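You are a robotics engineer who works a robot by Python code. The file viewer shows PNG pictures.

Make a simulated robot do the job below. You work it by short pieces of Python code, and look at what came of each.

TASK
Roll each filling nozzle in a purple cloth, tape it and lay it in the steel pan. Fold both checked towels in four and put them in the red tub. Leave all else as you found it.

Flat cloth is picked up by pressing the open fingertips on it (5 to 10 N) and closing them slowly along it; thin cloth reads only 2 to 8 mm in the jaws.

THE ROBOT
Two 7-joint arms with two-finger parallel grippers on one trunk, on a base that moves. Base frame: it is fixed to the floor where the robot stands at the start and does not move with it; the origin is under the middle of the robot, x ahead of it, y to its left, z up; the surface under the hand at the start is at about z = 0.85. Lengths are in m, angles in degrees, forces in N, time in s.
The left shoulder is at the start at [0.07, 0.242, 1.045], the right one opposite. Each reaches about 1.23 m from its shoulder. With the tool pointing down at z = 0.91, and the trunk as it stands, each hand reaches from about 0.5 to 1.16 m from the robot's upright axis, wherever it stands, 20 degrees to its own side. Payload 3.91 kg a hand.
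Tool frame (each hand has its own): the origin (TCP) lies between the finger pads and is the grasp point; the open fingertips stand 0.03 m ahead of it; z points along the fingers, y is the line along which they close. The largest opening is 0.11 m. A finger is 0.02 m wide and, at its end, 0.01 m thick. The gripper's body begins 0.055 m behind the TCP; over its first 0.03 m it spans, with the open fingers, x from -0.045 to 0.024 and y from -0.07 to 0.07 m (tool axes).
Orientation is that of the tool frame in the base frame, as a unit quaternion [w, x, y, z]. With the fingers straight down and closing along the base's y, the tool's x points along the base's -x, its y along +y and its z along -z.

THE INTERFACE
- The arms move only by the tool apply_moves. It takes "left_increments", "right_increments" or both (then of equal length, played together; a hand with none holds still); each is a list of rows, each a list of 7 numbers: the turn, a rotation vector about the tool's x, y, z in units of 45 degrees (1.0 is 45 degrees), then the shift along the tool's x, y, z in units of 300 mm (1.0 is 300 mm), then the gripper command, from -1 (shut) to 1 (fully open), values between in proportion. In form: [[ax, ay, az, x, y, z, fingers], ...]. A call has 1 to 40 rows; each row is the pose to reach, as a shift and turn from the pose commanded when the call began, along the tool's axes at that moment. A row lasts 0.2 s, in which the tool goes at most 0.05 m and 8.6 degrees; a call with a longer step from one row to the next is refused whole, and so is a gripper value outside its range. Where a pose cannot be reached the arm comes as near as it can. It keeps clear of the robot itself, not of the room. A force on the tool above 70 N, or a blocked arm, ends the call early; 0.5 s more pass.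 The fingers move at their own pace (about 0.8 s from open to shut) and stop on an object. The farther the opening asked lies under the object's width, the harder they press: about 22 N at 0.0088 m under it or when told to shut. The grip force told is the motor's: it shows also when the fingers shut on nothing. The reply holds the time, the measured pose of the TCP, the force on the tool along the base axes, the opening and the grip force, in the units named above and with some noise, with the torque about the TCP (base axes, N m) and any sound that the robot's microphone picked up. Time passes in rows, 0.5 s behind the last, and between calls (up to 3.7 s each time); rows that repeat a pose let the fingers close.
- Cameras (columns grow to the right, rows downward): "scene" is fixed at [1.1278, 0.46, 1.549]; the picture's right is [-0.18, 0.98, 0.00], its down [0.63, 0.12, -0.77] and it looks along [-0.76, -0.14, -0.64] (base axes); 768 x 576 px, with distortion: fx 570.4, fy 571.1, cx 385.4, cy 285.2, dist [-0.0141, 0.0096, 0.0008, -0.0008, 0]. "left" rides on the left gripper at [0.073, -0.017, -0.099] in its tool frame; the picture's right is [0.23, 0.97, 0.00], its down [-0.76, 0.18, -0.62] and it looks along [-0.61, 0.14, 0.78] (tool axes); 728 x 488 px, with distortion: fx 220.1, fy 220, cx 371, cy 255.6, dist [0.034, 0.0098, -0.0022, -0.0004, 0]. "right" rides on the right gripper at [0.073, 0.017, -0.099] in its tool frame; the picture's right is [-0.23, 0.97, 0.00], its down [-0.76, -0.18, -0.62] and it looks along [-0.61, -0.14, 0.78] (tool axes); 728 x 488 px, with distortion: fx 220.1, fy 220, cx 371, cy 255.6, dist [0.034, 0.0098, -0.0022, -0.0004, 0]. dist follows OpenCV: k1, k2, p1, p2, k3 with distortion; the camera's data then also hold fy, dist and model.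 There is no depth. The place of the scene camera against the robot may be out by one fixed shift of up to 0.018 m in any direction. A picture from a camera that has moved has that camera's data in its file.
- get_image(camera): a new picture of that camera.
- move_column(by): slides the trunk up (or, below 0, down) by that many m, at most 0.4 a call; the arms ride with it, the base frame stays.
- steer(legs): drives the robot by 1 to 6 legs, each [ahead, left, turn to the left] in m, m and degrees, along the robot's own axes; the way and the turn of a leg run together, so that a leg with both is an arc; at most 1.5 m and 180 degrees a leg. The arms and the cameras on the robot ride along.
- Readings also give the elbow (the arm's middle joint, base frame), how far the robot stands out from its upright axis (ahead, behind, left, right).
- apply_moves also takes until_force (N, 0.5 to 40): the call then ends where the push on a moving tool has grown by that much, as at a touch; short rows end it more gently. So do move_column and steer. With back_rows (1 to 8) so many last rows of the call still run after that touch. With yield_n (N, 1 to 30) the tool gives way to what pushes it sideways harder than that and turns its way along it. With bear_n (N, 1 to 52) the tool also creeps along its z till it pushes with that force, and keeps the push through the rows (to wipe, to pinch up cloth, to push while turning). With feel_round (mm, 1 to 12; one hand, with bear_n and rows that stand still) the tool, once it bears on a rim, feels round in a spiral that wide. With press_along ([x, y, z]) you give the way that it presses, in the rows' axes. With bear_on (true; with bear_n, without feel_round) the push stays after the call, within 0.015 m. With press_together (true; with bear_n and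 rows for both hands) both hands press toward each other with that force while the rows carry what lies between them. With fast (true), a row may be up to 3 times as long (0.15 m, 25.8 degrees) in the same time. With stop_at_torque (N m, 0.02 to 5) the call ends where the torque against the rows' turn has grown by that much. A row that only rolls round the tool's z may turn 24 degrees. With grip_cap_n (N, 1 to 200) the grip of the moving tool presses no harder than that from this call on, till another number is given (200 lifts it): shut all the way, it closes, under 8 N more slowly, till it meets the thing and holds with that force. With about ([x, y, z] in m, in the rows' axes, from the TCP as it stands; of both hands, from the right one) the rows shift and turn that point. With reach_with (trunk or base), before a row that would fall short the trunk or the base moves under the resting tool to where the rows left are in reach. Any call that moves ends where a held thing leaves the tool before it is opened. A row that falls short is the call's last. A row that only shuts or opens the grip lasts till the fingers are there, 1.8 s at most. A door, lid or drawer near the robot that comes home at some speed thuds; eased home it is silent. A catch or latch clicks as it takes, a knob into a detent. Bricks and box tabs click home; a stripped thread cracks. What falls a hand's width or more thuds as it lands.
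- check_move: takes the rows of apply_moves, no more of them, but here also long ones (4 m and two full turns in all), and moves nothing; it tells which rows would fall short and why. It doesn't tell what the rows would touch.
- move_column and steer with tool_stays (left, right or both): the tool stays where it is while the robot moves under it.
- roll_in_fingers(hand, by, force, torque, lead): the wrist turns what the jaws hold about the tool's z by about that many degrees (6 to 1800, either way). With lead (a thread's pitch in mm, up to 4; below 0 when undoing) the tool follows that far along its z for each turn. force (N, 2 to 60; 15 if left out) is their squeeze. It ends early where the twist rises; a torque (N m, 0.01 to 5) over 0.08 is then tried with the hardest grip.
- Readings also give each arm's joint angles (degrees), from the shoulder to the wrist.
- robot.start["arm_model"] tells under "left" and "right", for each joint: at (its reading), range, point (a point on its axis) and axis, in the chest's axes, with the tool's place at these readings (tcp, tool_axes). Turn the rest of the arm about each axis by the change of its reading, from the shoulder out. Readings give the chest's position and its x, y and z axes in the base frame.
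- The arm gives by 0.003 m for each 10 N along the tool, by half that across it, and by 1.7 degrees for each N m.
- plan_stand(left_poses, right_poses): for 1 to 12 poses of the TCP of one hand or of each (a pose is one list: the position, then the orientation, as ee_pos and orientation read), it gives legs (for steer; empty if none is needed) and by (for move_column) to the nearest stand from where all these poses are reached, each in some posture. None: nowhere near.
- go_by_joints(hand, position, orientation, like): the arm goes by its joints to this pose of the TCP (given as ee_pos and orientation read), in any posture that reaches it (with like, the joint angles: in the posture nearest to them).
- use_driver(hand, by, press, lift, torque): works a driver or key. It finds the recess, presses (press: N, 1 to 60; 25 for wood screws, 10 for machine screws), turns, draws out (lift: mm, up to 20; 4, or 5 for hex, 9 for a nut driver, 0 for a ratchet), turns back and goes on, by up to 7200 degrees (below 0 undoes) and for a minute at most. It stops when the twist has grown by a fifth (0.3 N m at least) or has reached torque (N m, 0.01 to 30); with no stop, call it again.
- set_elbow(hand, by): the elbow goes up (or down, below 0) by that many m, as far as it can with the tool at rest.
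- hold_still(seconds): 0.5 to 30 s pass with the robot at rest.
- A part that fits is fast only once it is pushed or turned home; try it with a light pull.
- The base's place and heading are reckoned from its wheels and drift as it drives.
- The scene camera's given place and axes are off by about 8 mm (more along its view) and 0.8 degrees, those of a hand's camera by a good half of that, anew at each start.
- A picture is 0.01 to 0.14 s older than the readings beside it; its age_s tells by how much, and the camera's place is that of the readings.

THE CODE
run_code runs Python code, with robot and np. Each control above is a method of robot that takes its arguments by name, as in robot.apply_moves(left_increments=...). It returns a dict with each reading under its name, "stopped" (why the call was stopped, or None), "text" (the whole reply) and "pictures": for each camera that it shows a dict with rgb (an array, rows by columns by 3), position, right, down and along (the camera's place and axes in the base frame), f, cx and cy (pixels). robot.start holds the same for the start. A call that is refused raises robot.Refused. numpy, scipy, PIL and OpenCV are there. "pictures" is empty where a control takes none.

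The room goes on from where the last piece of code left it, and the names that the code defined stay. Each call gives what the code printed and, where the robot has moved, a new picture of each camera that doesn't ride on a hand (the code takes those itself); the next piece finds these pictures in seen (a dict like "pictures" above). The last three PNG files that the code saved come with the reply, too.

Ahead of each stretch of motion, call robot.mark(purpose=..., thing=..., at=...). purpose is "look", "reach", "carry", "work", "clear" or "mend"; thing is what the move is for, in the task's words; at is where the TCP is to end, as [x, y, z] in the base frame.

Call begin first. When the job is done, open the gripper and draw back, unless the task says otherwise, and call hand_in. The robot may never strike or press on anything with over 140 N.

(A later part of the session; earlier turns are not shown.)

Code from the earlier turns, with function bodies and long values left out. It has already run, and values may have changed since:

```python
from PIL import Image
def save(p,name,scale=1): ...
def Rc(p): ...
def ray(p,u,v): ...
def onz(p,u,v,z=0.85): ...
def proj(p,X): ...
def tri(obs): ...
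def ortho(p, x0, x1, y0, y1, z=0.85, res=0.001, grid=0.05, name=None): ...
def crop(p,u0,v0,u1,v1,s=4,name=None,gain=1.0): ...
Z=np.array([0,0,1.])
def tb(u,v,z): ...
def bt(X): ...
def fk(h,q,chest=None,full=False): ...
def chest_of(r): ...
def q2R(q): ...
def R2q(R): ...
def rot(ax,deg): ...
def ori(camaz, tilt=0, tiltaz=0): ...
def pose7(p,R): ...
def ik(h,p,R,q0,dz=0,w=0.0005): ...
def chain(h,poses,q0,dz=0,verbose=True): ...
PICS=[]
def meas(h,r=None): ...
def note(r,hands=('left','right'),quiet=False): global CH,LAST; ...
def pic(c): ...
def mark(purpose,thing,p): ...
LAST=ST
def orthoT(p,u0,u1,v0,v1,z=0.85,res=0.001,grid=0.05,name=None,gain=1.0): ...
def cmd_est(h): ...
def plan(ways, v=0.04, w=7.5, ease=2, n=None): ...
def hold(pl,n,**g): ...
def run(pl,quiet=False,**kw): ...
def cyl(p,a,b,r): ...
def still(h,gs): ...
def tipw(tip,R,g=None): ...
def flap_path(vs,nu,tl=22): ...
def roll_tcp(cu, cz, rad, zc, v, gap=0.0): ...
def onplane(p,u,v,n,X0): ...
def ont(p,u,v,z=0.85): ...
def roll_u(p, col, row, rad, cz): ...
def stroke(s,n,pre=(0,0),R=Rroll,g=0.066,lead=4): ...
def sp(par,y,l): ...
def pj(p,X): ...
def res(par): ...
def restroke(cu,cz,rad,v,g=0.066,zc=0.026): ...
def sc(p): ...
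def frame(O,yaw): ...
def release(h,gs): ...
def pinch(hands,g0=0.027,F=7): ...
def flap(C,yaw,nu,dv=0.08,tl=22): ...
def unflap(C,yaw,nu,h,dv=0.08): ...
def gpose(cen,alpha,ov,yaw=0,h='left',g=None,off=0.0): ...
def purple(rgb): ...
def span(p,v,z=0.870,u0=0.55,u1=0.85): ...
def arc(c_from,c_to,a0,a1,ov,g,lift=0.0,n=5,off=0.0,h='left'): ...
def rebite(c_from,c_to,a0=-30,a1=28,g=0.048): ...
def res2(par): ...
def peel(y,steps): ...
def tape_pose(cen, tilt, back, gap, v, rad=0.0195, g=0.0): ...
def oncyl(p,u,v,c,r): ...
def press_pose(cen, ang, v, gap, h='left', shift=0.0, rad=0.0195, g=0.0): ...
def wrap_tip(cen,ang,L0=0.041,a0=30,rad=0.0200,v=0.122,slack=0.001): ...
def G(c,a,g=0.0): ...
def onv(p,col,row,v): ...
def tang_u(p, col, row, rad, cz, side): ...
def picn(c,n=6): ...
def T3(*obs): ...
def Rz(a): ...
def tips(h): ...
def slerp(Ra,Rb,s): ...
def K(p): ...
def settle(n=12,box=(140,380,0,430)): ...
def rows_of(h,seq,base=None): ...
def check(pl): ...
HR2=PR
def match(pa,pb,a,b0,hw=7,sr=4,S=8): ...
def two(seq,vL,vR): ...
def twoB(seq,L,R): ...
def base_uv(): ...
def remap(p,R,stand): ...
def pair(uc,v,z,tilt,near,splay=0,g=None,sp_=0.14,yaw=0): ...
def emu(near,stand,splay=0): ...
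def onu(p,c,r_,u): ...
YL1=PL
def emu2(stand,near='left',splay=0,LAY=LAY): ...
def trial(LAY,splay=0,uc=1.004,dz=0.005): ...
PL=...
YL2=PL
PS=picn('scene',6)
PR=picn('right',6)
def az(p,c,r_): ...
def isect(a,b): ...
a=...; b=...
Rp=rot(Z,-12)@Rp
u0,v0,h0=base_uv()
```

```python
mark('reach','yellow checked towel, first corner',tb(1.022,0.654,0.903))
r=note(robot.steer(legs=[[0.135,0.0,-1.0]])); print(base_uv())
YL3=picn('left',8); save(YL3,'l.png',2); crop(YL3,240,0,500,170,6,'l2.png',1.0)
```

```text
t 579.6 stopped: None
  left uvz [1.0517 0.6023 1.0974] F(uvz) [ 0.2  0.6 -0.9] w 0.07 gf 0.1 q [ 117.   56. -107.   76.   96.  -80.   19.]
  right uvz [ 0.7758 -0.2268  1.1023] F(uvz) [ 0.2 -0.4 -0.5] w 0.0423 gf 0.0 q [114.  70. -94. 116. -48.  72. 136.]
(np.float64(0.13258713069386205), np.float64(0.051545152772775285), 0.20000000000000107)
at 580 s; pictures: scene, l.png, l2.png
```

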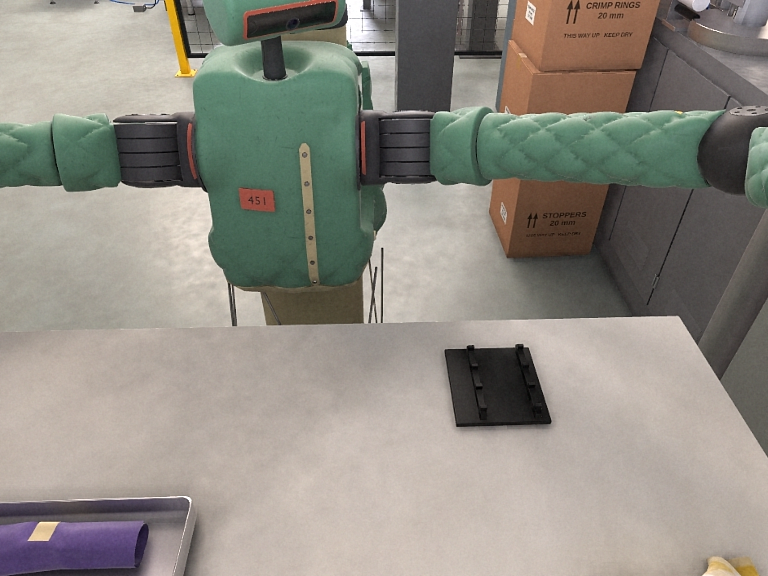

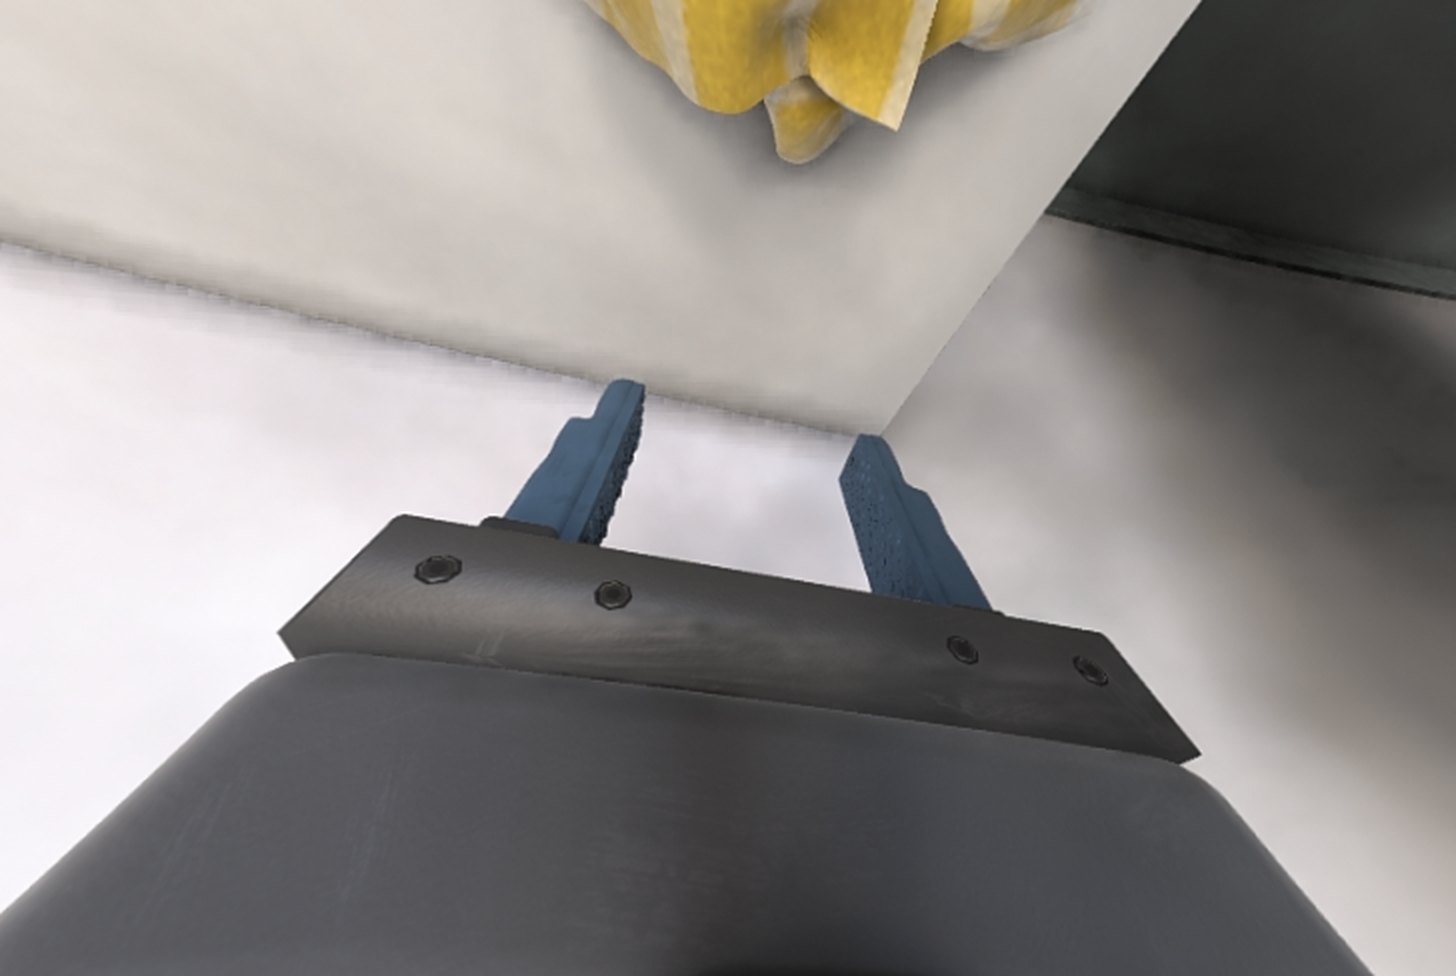

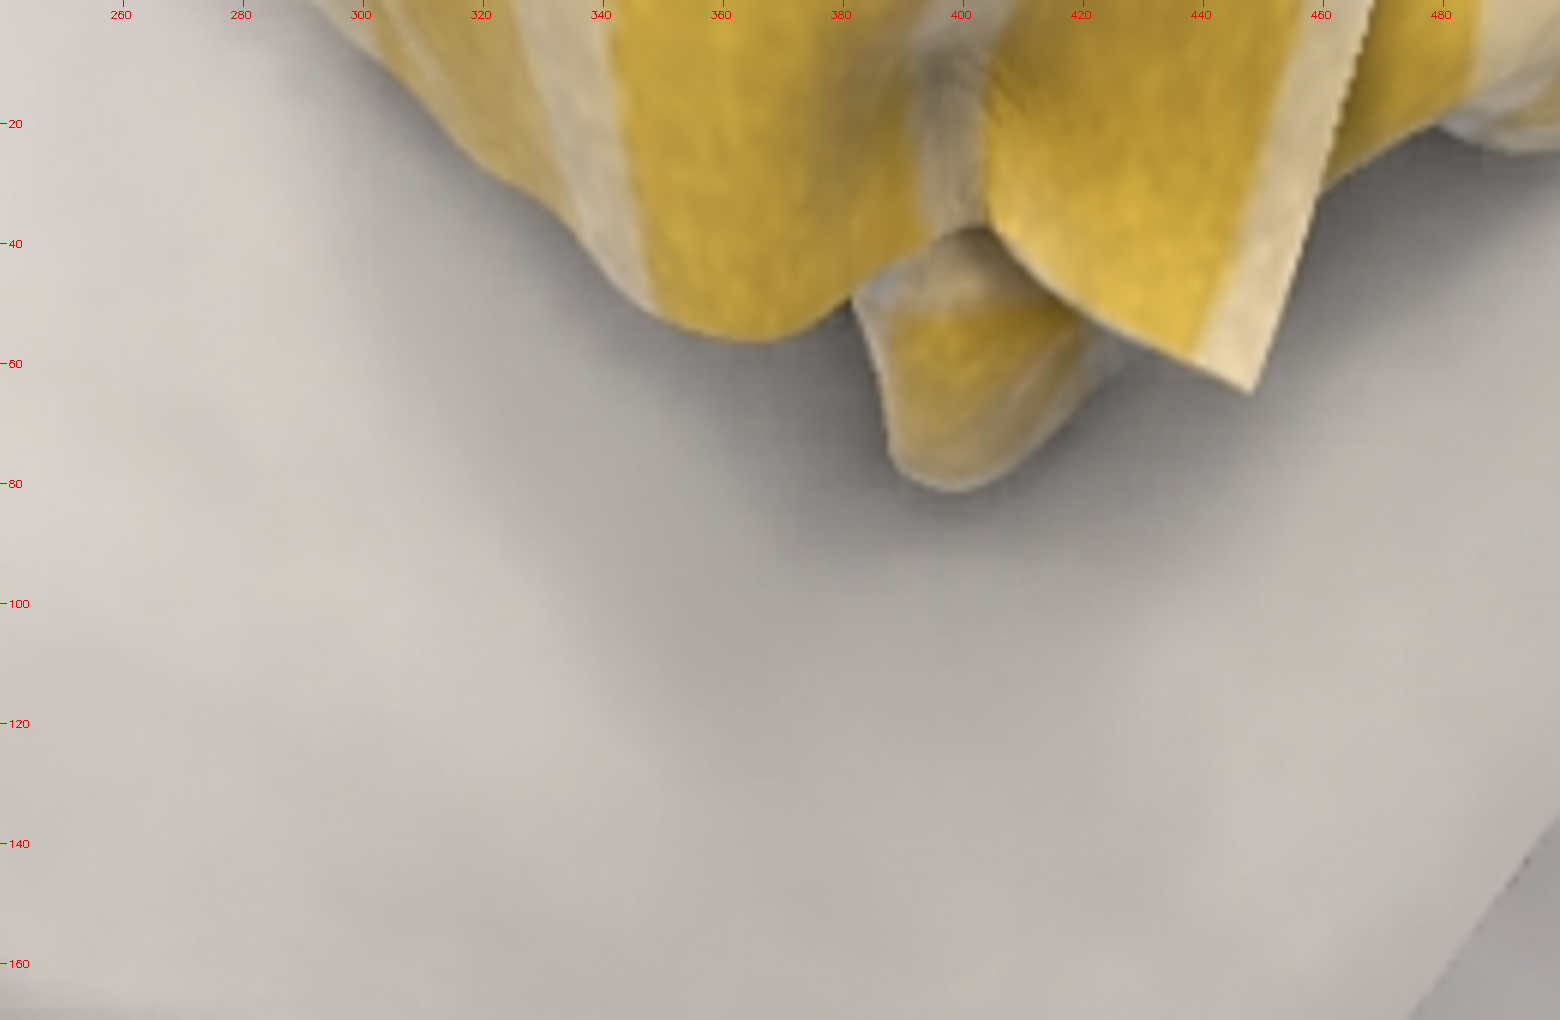

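```python
for nm,a,b in [('corner',(389.3,183.3),(448.3,65)),('hem inner',(382.5,181),(437.5,59.5)),('valley',(353,173),(394.5,39)),('valley r',(359,173),(404,36.5)),('bump',(340,179.5),(367,56.5)),('under',(362,180),(399,81.5)),('under2',(394.5,164.5),(461,30))]:
    print(nm,T3((YL2,*a),(YL3,*b)))
```

```text
corner (array([1.0224, 0.6538, 0.8962]), [0.0011, 0.0011])
hem inner (array([1.0211, 0.6426, 0.8962]), [0.0009, 0.0009])
valley (array([1.0159, 0.5987, 0.9012]), [0.002, 0.002])
valley r (array([1.0124, 0.6064, 0.9024]), [0.0015, 0.0015])
bump (array([1.0324, 0.5797, 0.9013]), [0.0001, 0.0001])
under (array([1.0564, 0.6158, 0.8627]), [0.002, 0.002])
under2 (array([1.0041, 0.6565, 0.8761]), [0.0022, 0.0022])
at 580 s; pictures: none, as the robot has not moved
```

```python
Rp=rot(Z,-14)@ori(180,55,-90)
pre=[tipw((1.035,0.66,0.985),slerp(ori(180,20,0),Rp,0.65),0.04),tipw((1.026,0.688,0.915),Rp,0.03),tipw((1.0235,0.680,0.896),Rp,0.03)]
fin=[tipw((1.010,0.628,0.893),Rp,0.03),tipw((1.0,0.61,0.99),Rp,0.03)]
if check(plan({'left':pre+fin})):
    r=run(plan({'left':pre},v=[0.04,0.03,0.015],w=8))
    YL4=picn('left',8); save(YL4,'l.png',2); crop(YL4,280,100,480,280,7,'l2.png',1.0)
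```

```text
15 rows; every row is in reach
t 583.1 stopped: None
  left uvz [1.0295 0.7043 0.9136] F(uvz) [-0.9 -1.  -0.9] w 0.0291 gf 0.0 q [  98.   46. -121.   30.  162. -111.  -27.]
   ["left joints allow a turn about the tool's z of: [150.0, -200.0]"]
at 583 s; pictures: scene, l.png, l2.png
```

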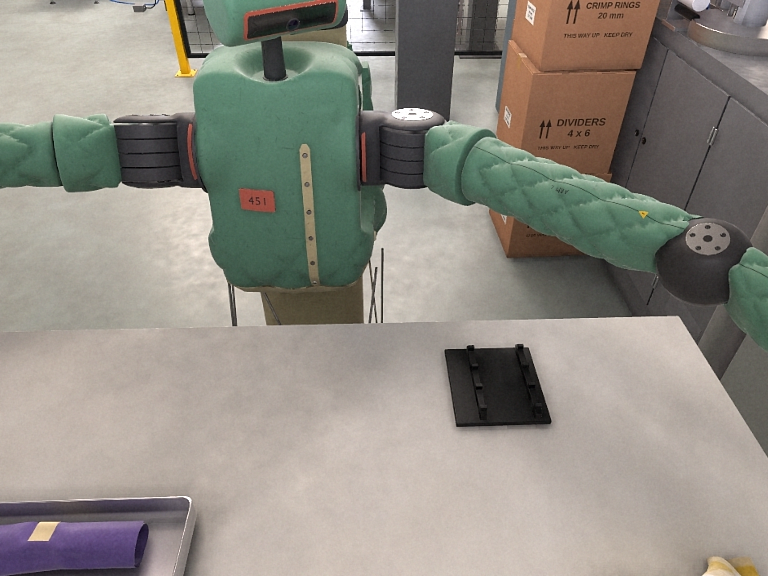

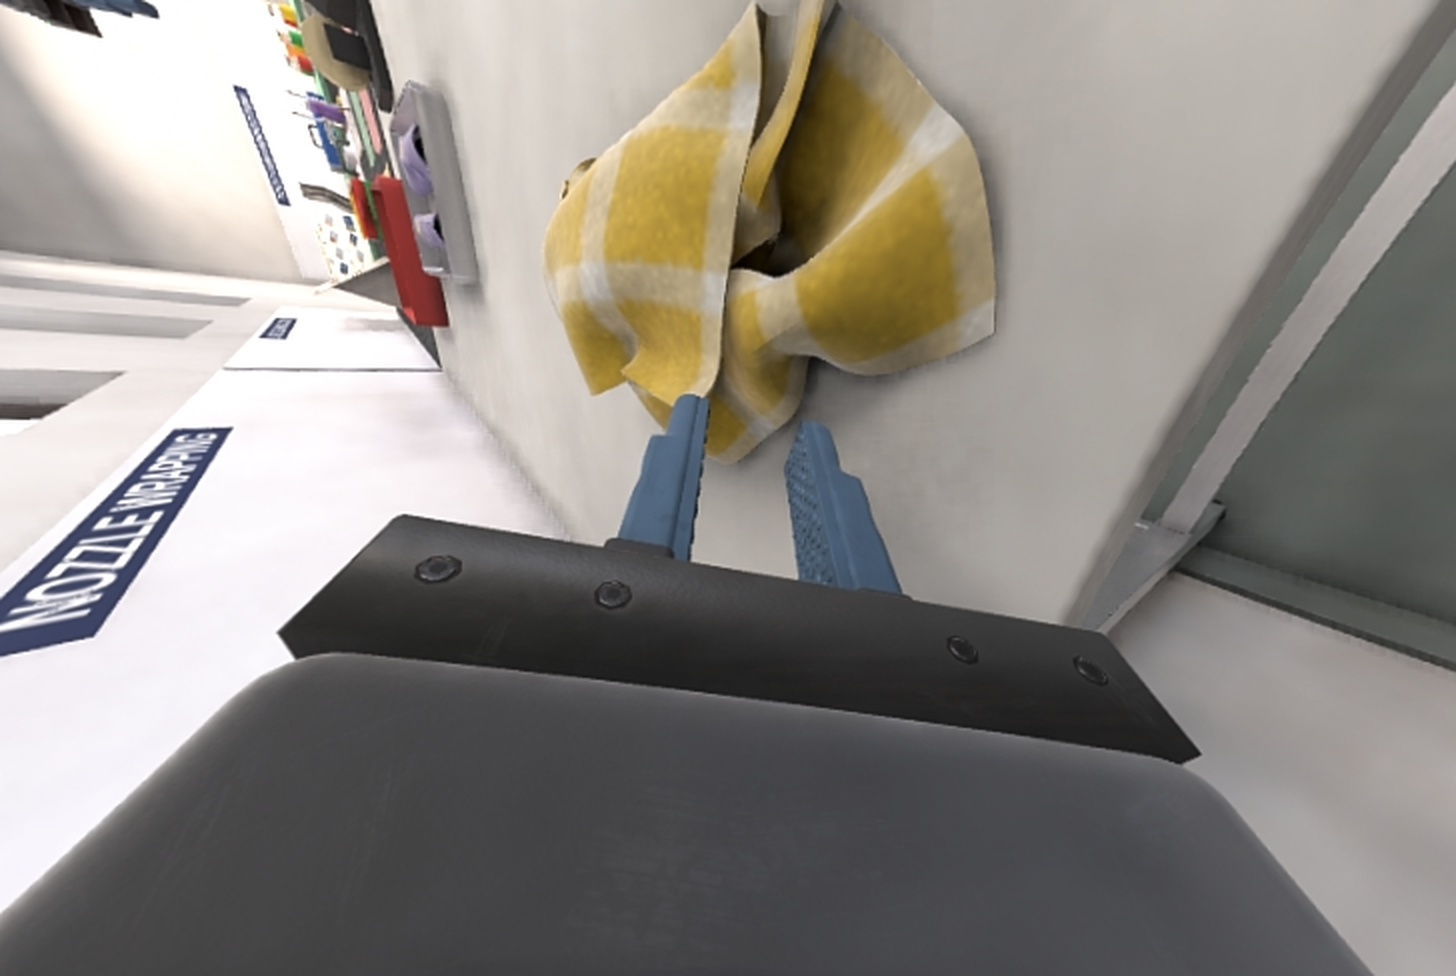

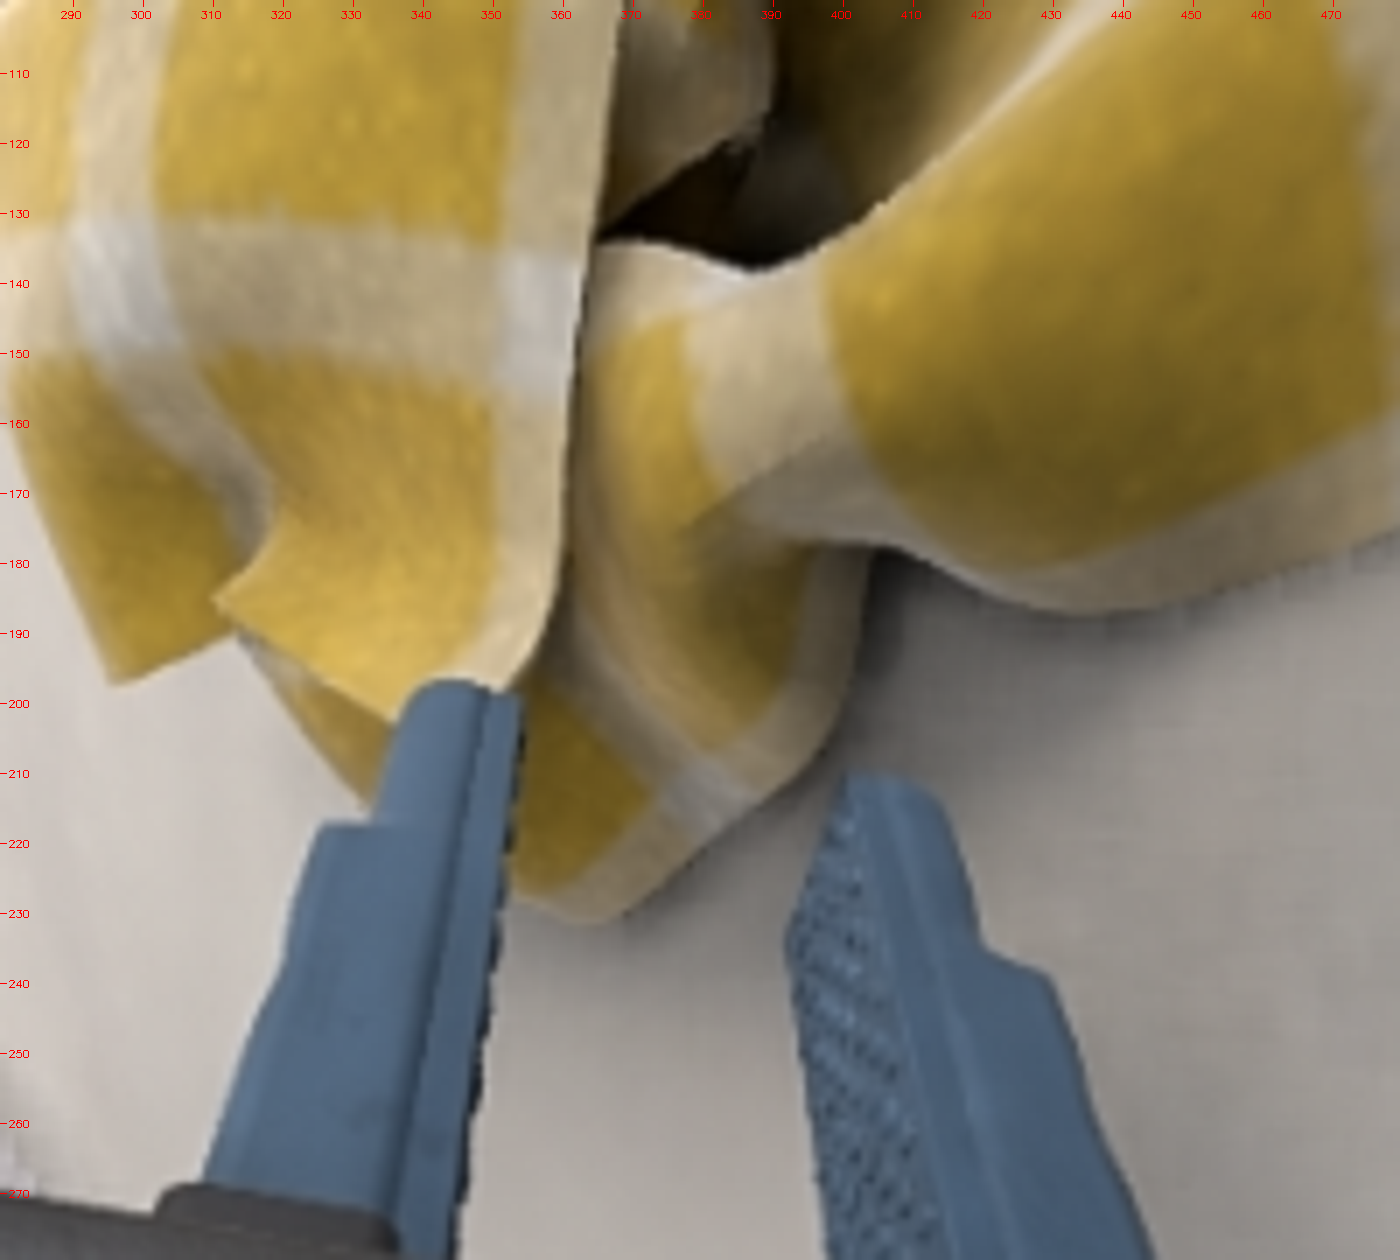

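```python
print('hemcross',T3((YL2,394,151),(YL4,356.5,146)))
print('peak',T3((YL2,361,174),(YL3,405,37),(YL4,310.5,185)))
print('bump',T3((YL3,367,56.5),(YL4,296,197)))
print('lower hem cross',T3((YL2,412,160),(YL4,398,174)),T3((YL3,486,19),(YL4,398,174)))
print('lower cross',T3((YL2,406,142),(YL4,386,140)))
print('under tip',T3((YL3,399,81.5),(YL4,362,231.5)))
print(pj(YL4,(1.0224,0.6538,0.8962)),pj(YL4,(1.0041,0.6565,0.8761)),tips('left'))
# hem edge points from YL2 rays against the edge seen in YL4
for a in [(397,152),(394.5,163),(392,173),(389.3,183.3)]:
    print(a,[ (z,np.round(pj(YL4,ont(YL2,*a,z))[0],1)) for z in (0.885,0.89,0.895,0.90)])
```

```text
hemcross (array([0.9775, 0.645 , 0.8864]), [0.0004, 0.0004])
peak (array([1.0109, 0.6081, 0.9062]), [0.0008, 0.0009, 0.0004])
bump (array([1.0282, 0.5796, 0.9098]), [0.0014, 0.0014])
lower hem cross (array([0.9917, 0.6768, 0.8732]), [0.0002, 0.0002]) (array([0.9934, 0.6766, 0.8733]), [0.0015, 0.0015])
lower cross (array([0.9714, 0.6591, 0.871 ]), [0.0013, 0.0013])
under tip (array([1.0576, 0.6182, 0.8572]), [0.0011, 0.0011])
[[349.2785 212.5553]] [[374.7022 187.1597]] [1.0235 0.6804 0.8964]
(397, 152) [(0.885, array([362.2, 147.3])), (0.89, array([355.6, 141.5])), (0.895, array([348.8, 135.4])), (0.9, array([341.6, 128.9]))]
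(394.5, 163) [(0.885, array([362.2, 173.4])), (0.89, array([356., 168.])), (0.895, array([349.4, 162.4])), (0.9, array([342.6, 156.5]))]
(392, 173) [(0.885, array([362. , 197.4])), (0.89, array([356.1, 192.4])), (0.895, array([349.8, 187.2])), (0.9, array([343.2, 181.7]))]
(389.3, 183.3) [(0.885, array([361.7, 222.3])), (0.89, array([356. , 217.7])), (0.895, array([350. , 212.8])), (0.9, array([343.7, 207.7]))]
at 583 s; pictures: none, as the robot has not moved
```

```python
r=run(plan({'left':[tipw((1.018,0.664,0.893),Rp,0.03),tipw((1.009,0.629,0.8935),Rp,0.03)]},v=0.01,ease=1))
YL5=picn('left',8); crop(YL5,290,130,460,280,8,'l2.png',1.1); print(tips('left'))
```

```text
t 584.7 stopped: None
  left uvz [1.0145 0.6535 0.9103] F(uvz) [-1.1 -1.3 -0.9] w 0.0291 gf 0.0 q [  95.   53. -104.   47.  151. -104.  -18.]
   ["left joints allow a turn about the tool's z of: [160.0, -190.0]"]
[1.0085 0.6297 0.893 ]
at 585 s; pictures: scene, l2.png
```

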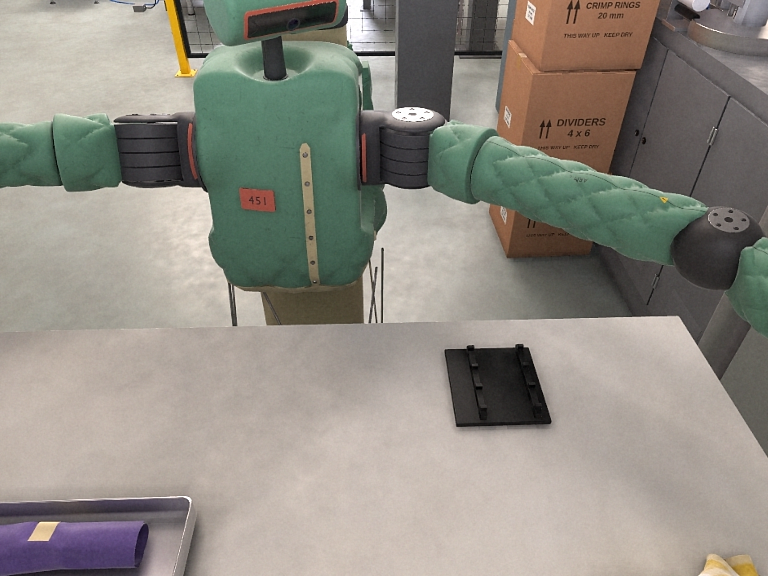

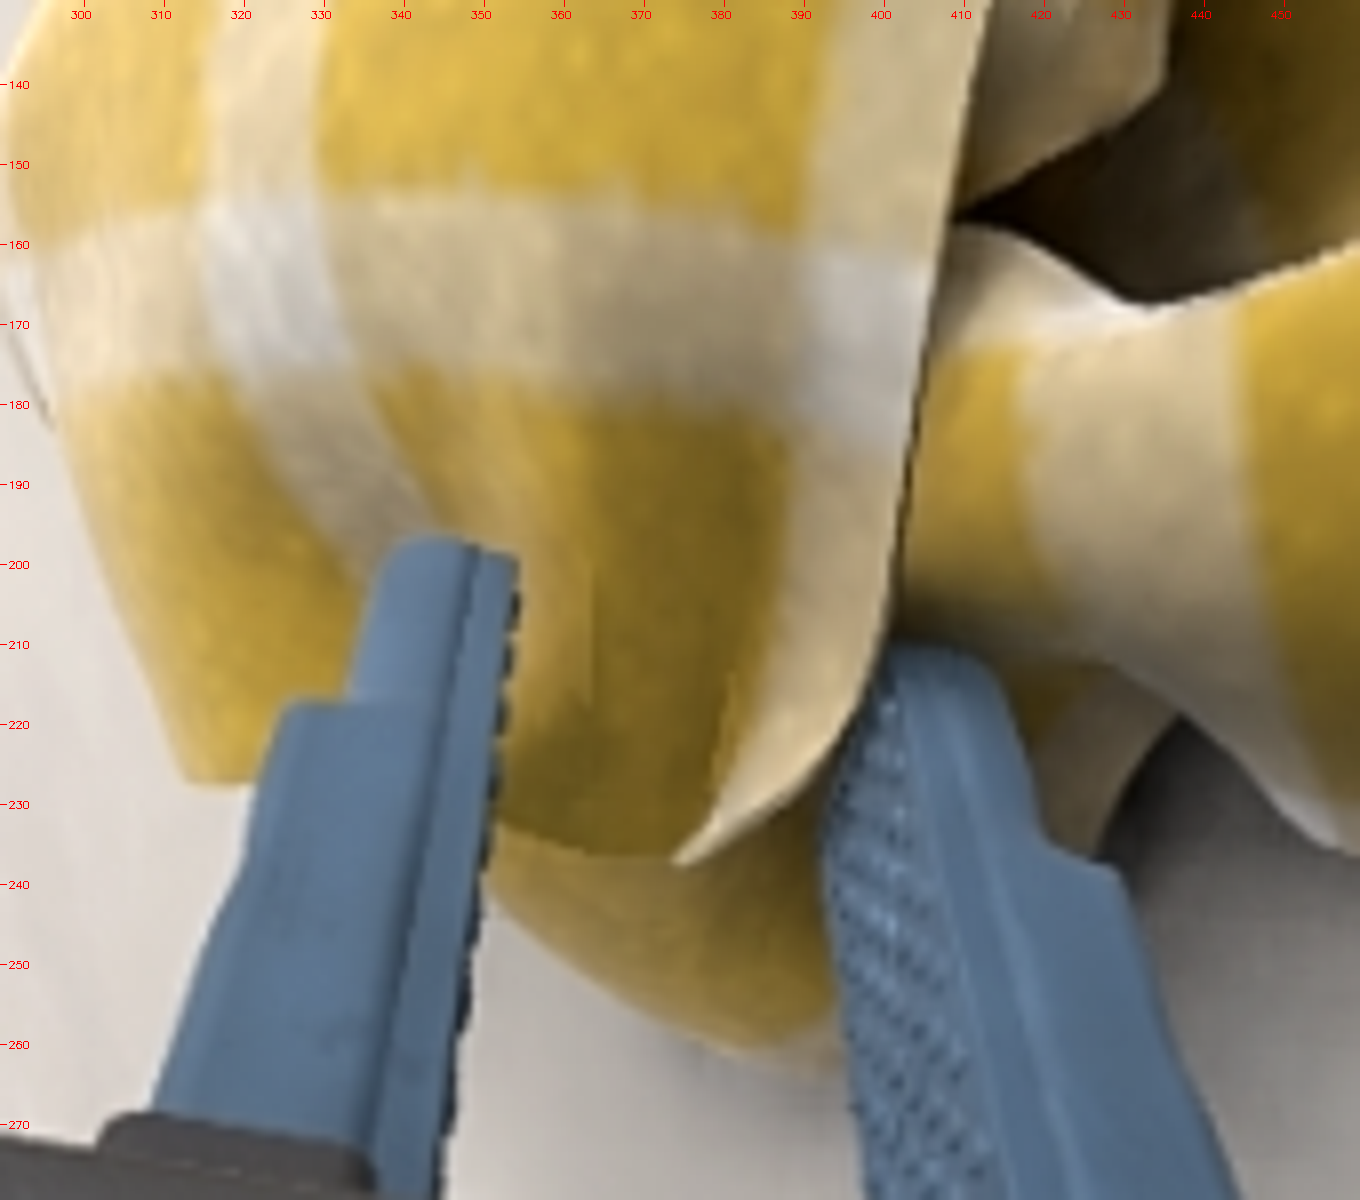

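```python
for nm,X,o in [('hemcross',(0.9775,0.645,0.8864),(396,173)),('corner',(1.0224,0.6538,0.8962),(374,237.5)),('bump',(1.0282,0.5796,0.9098),(313,227)),('lower cross',(0.9714,0.659,0.871),(430,170)),('under',(1.0576,0.6182,0.8572),(388,264))]:
    print(nm,np.round(pj(YL5,X)[0],1),o)
p_,R_=meas('left'); o_=np.array(YL5['position'])
def tool(X): return np.round(R_.T@(tb(*X)-p_),4)
for c in [(374,237.5),(396,219),(400.5,205),(351,232)]:
    print(c,[(z,np.round(ont(YL5,*c,z),3),tool(ont(YL5,*c,z))) for z in (0.885,0.892,0.899)])
print(T3((YL4,297,141),(YL5,324,166)),T3((YL2,356,155),(YL4,297,141)))
```

```text
hemcross [399.7 180.4] (396, 173)
corner [387.4 259.2] (374, 237.5)
bump [315.7 231.3] (313, 227)
lower cross [438.6 172.6] (430, 170)
under [389.6 267.4] (388, 264)
(374, 237.5) [(0.885, array([1.021, 0.625, 0.885]), array([-0.0128,  0.0058,  0.0356])), (0.892, array([1.016, 0.634, 0.892]), array([-0.0065,  0.0042,  0.0258])), (0.899, array([1.012, 0.642, 0.899]), array([-0.0001,  0.0025,  0.016 ]))]
(396, 219) [(0.885, array([1.001, 0.645, 0.885]), array([0.0114, 0.0141, 0.024 ])), (0.892, array([0.998, 0.652, 0.892]), array([0.016 , 0.0118, 0.015 ])), (0.899, array([0.995, 0.659, 0.899]), array([0.0206, 0.0096, 0.0061]))]
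(400.5, 205) [(0.885, array([0.991, 0.647, 0.885]), array([0.021 , 0.0139, 0.0242])), (0.892, array([0.989, 0.654, 0.892]), array([0.0249, 0.0117, 0.0152])), (0.899, array([0.987, 0.661, 0.899]), array([0.0288, 0.0095, 0.0062]))]
(351, 232) [(0.885, array([1.027, 0.595, 0.885]), array([-0.0268, -0.0105,  0.0587])), (0.892, array([1.022, 0.605, 0.892]), array([-0.0194, -0.011 ,  0.0472])), (0.899, array([1.018, 0.616, 0.899]), array([-0.0121, -0.0114,  0.0357]))]
(array([0.9782, 0.589 , 0.9072]), [0.0015, 0.0015]) (array([0.9795, 0.5963, 0.9112]), [0.0003, 0.0003])
at 585 s; pictures: none, as the robot has not moved
```

```python
r=run(plan({'left':[tipw((1.008,0.624,0.888),Rp,0.040),tipw((1.0062,0.6165,0.8885),Rp,0.044)]},v=0.006,ease=1))
YL6=picn('left',8); crop(YL6,290,130,460,280,8,'l2.png',1.1); print(tips('left'))
for nm,X in [('hemcross',(0.9775,0.645,0.8864)),('corner',(1.0224,0.6538,0.8962))]: print(nm,np.round(pj(YL6,X)[0],1))
```

```text
t 585.8 stopped: None
  left uvz [1.0119 0.6405 0.9061] F(uvz) [-1.  -1.1 -1.3] w 0.0431 gf 0.0 q [  94.   54. -102.   49.  150. -102.  -16.]
   ["left joints allow a turn about the tool's z of: [160.0, -190.0]"]
[1.0059 0.6165 0.8891]
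hemcross [410.2 190.1]
corner [396.  274.5]
at 586 s; pictures: scene, l2.png
```

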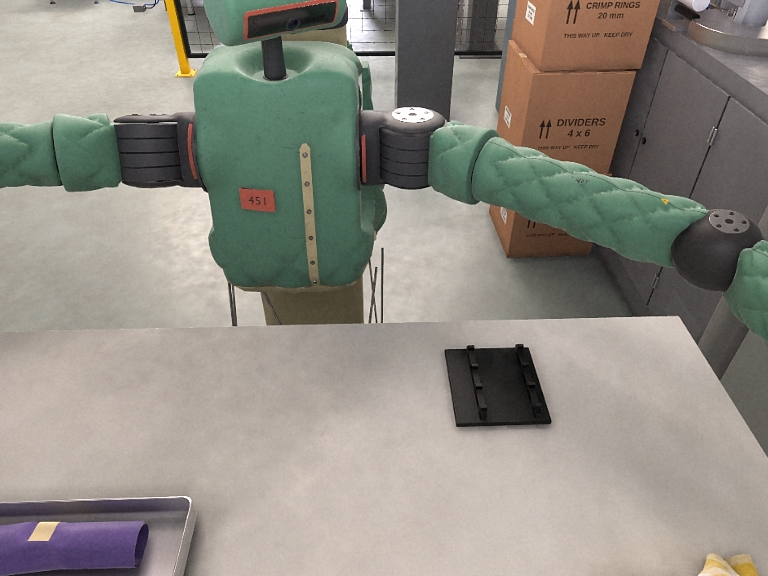

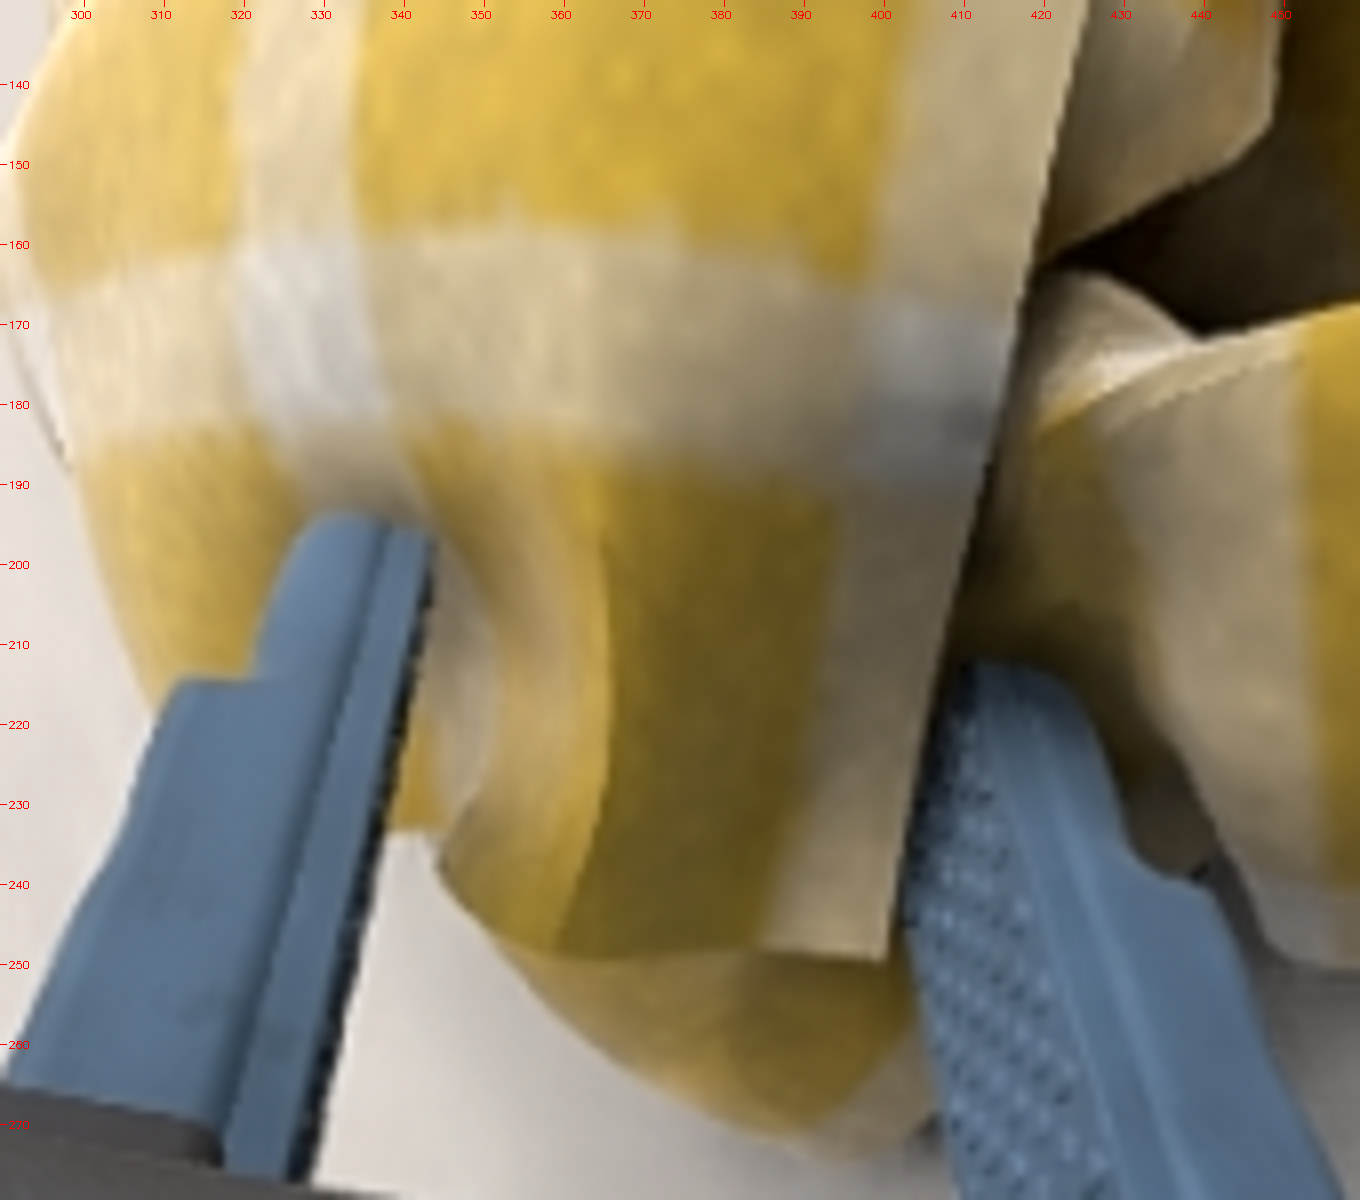

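```python
p_,R_=meas('left')
for z in (0.875,0.88,0.885,0.89,0.895):
    a=ont(YL6,400,249.5,z); b=ont(YL6,405,179,z); c=ont(YL6,385,248,z)
    print(z,np.round(a,3),tool(a),np.round(b,3),tool(b),round(np.linalg.norm(a-b),4),round(np.linalg.norm(a-c),4))
for z in (0.89,0.895,0.90,0.905,0.91):
    print(z,[(np.round(ont(YL6,*c,z),3),tool(ont(YL6,*c,z))) for c in [(358,249.5),(344.5,237),(328,171)]])
PS=picn('scene',4); save(YL6,'l.png',2)
```

```text
0.875 [1.02  0.634 0.875] [-0.0091  0.0231  0.0213] [0.975 0.629 0.875] [0.0332 0.014  0.0344] 0.0452 0.0161
0.88 [1.017 0.639 0.88 ] [-0.0049  0.0211  0.0154] [0.974 0.634 0.88 ] [0.0353 0.0125 0.0278] 0.043 0.0153
0.885 [1.013 0.643 0.885] [-0.0008  0.0191  0.0094] [0.973 0.639 0.885] [0.0373 0.011  0.0212] 0.0407 0.0145
0.89 [1.01  0.648 0.89 ] [0.0033 0.0172 0.0035] [0.972 0.644 0.89 ] [0.0394 0.0094 0.0146] 0.0385 0.0137
0.895 [1.007 0.653 0.895] [ 0.0075  0.0152 -0.0025] [0.971 0.648 0.895] [0.0414 0.0079 0.008 ] 0.0363 0.0129
0.89 [(array([1.029, 0.606, 0.89 ]), array([-0.0248, -0.0036,  0.0337])), (array([1.026, 0.585, 0.89 ]), array([-0.0272, -0.0151,  0.0503])), (array([0.98 , 0.557, 0.89 ]), array([ 0.0106, -0.037 ,  0.0821]))]
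0.895 [(array([1.025, 0.613, 0.895]), array([-0.019 , -0.0044,  0.026 ])), (array([1.022, 0.594, 0.895]), array([-0.0213, -0.0152,  0.0416])), (array([0.979, 0.567, 0.895]), array([ 0.0143, -0.0358,  0.0716]))]
0.9 [(array([1.02, 0.62, 0.9 ]), array([-0.0132, -0.0052,  0.0183])), (array([1.018, 0.602, 0.9  ]), array([-0.0154, -0.0152,  0.0329])), (array([0.978, 0.577, 0.9  ]), array([ 0.018 , -0.0347,  0.061 ]))]
0.905 [(array([1.016, 0.627, 0.905]), array([-0.0075, -0.0059,  0.0105])), (array([1.014, 0.61 , 0.905]), array([-0.0095, -0.0153,  0.0242])), (array([0.976, 0.587, 0.905]), array([ 0.0217, -0.0335,  0.0505]))]
0.91 [(array([1.012, 0.634, 0.91 ]), array([-0.0017, -0.0067,  0.0028])), (array([1.01 , 0.619, 0.91 ]), array([-0.0035, -0.0154,  0.0155])), (array([0.975, 0.597, 0.91 ]), array([ 0.0255, -0.0323,  0.04  ]))]
at 586 s; pictures: l.png
```

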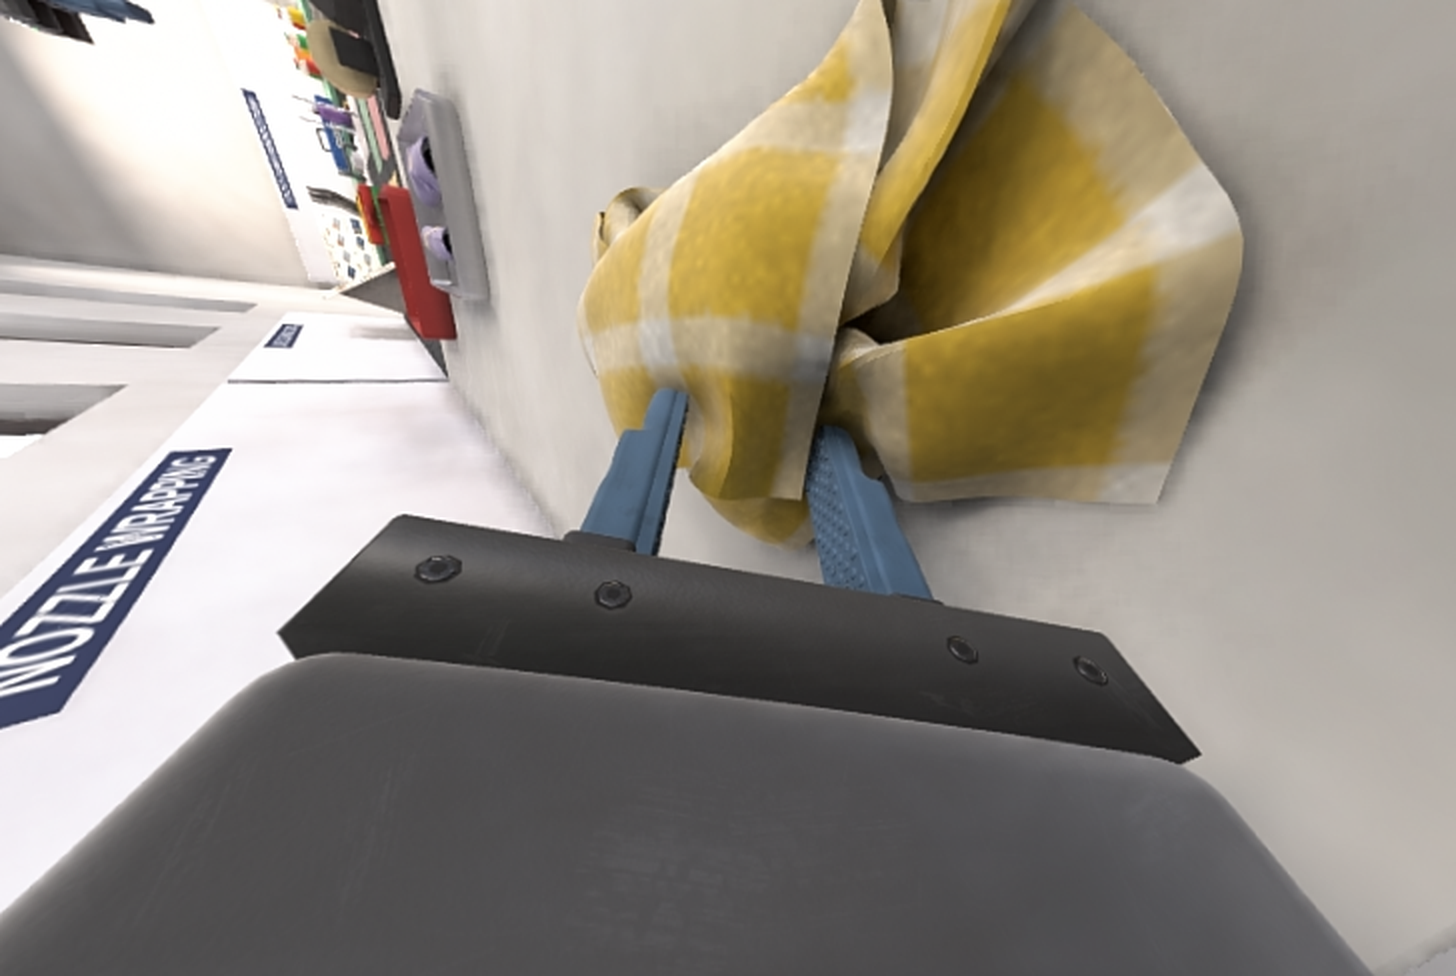

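```python
r=run(plan({'left':[tipw((1.0075,0.6225,0.910),Rp,0.044),tipw((1.006,0.615,0.932),Rp,0.036)]},v=0.009,ease=1))
YL7=picn('left',8); crop(YL7,290,130,460,280,8,'l2.png',1.1); print(tips('left'))
```

```text
t 588.1 stopped: None
  left uvz [1.0122 0.6378 0.9503] F(uvz) [-1.  -1.1 -1.2] w 0.037 gf 0.1 q [  96.   54. -101.   50.  149. -103.  -13.]
   ["left joints allow a turn about the tool's z of: [160.0, -190.0]"]
[1.0063 0.614  0.933 ]
at 588 s; pictures: scene, l2.png
```

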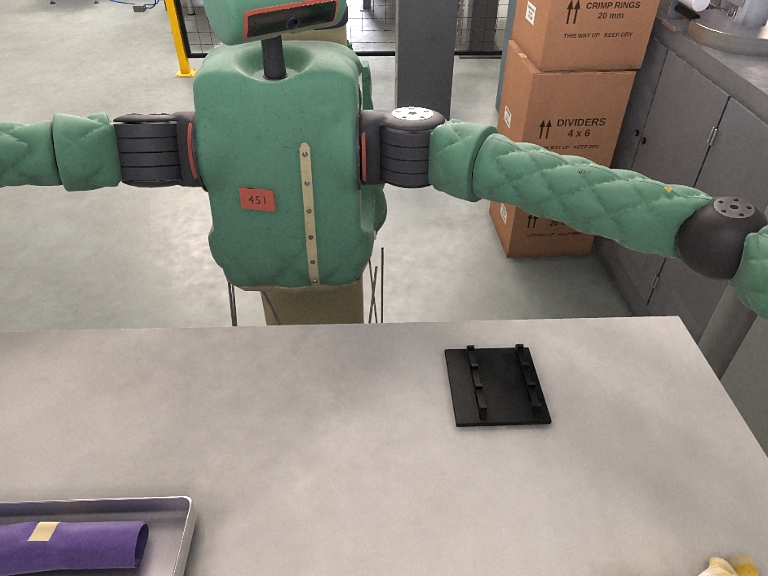

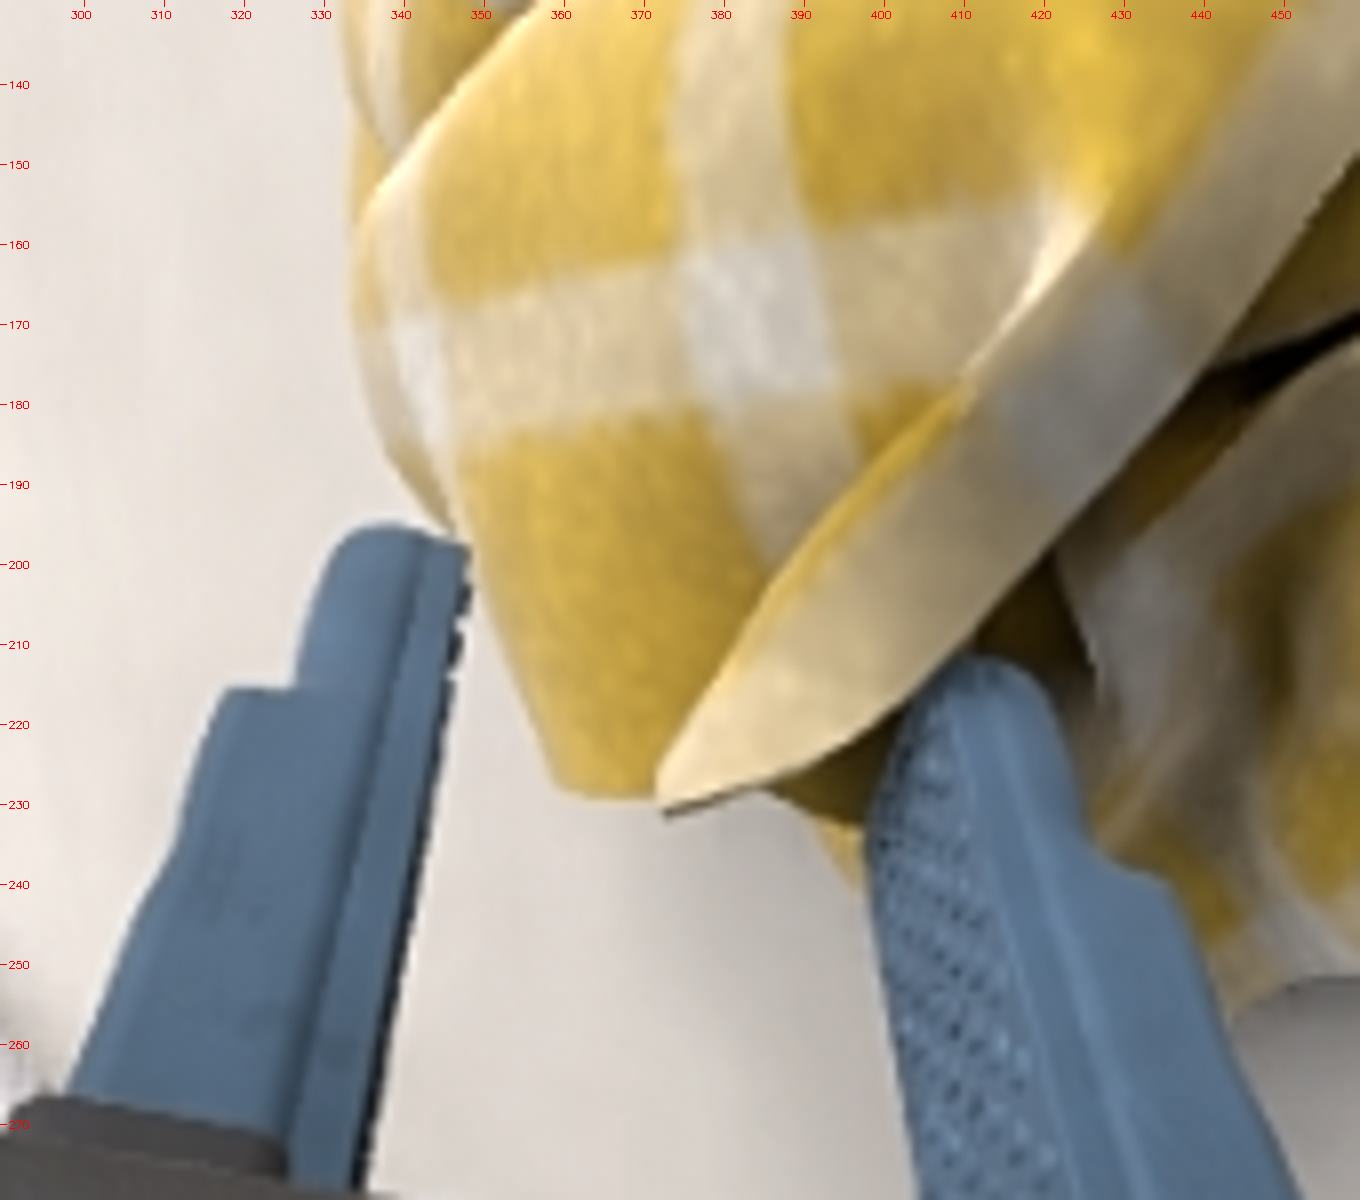

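```python
p_,R_=meas('left'); P0=tips('left')+0.0185*bt(R_[:,1]); print(P0)
seq=[]
for t,dz in [(49,0),(42,0),(35,-0.001),(28,-0.002),(22,-0.003),(18,-0.004),(16,-0.004)]:
    Rq=rot(Z,-14)@ori(180,t,-90); seq.append(tipw(P0+[0.001,0,dz]-0.0185*bt(Rq[:,1]),Rq,0.037))
if check({'left':seq}):
    r=run({'left':seq})
    YL8=picn('left',8); crop(YL8,290,130,460,280,8,'l2.png',1.1); print(tips('left'))
```

```text
[1.009  0.6243 0.9179]
7 rows; every row is in reach
t 590.1 stopped: None
  left uvz [1.0074 0.6148 0.9475] F(uvz) [-1.3 -0.2 -0.2] w 0.037 gf 0.0 q [ 109.   56. -111.   70.  117.  -89.   -3.]
   ["left joints allow a turn about the tool's z of: [170.0, -180.0]"]
[1.0053 0.6068 0.9187]
at 590 s; pictures: scene, l2.png
```

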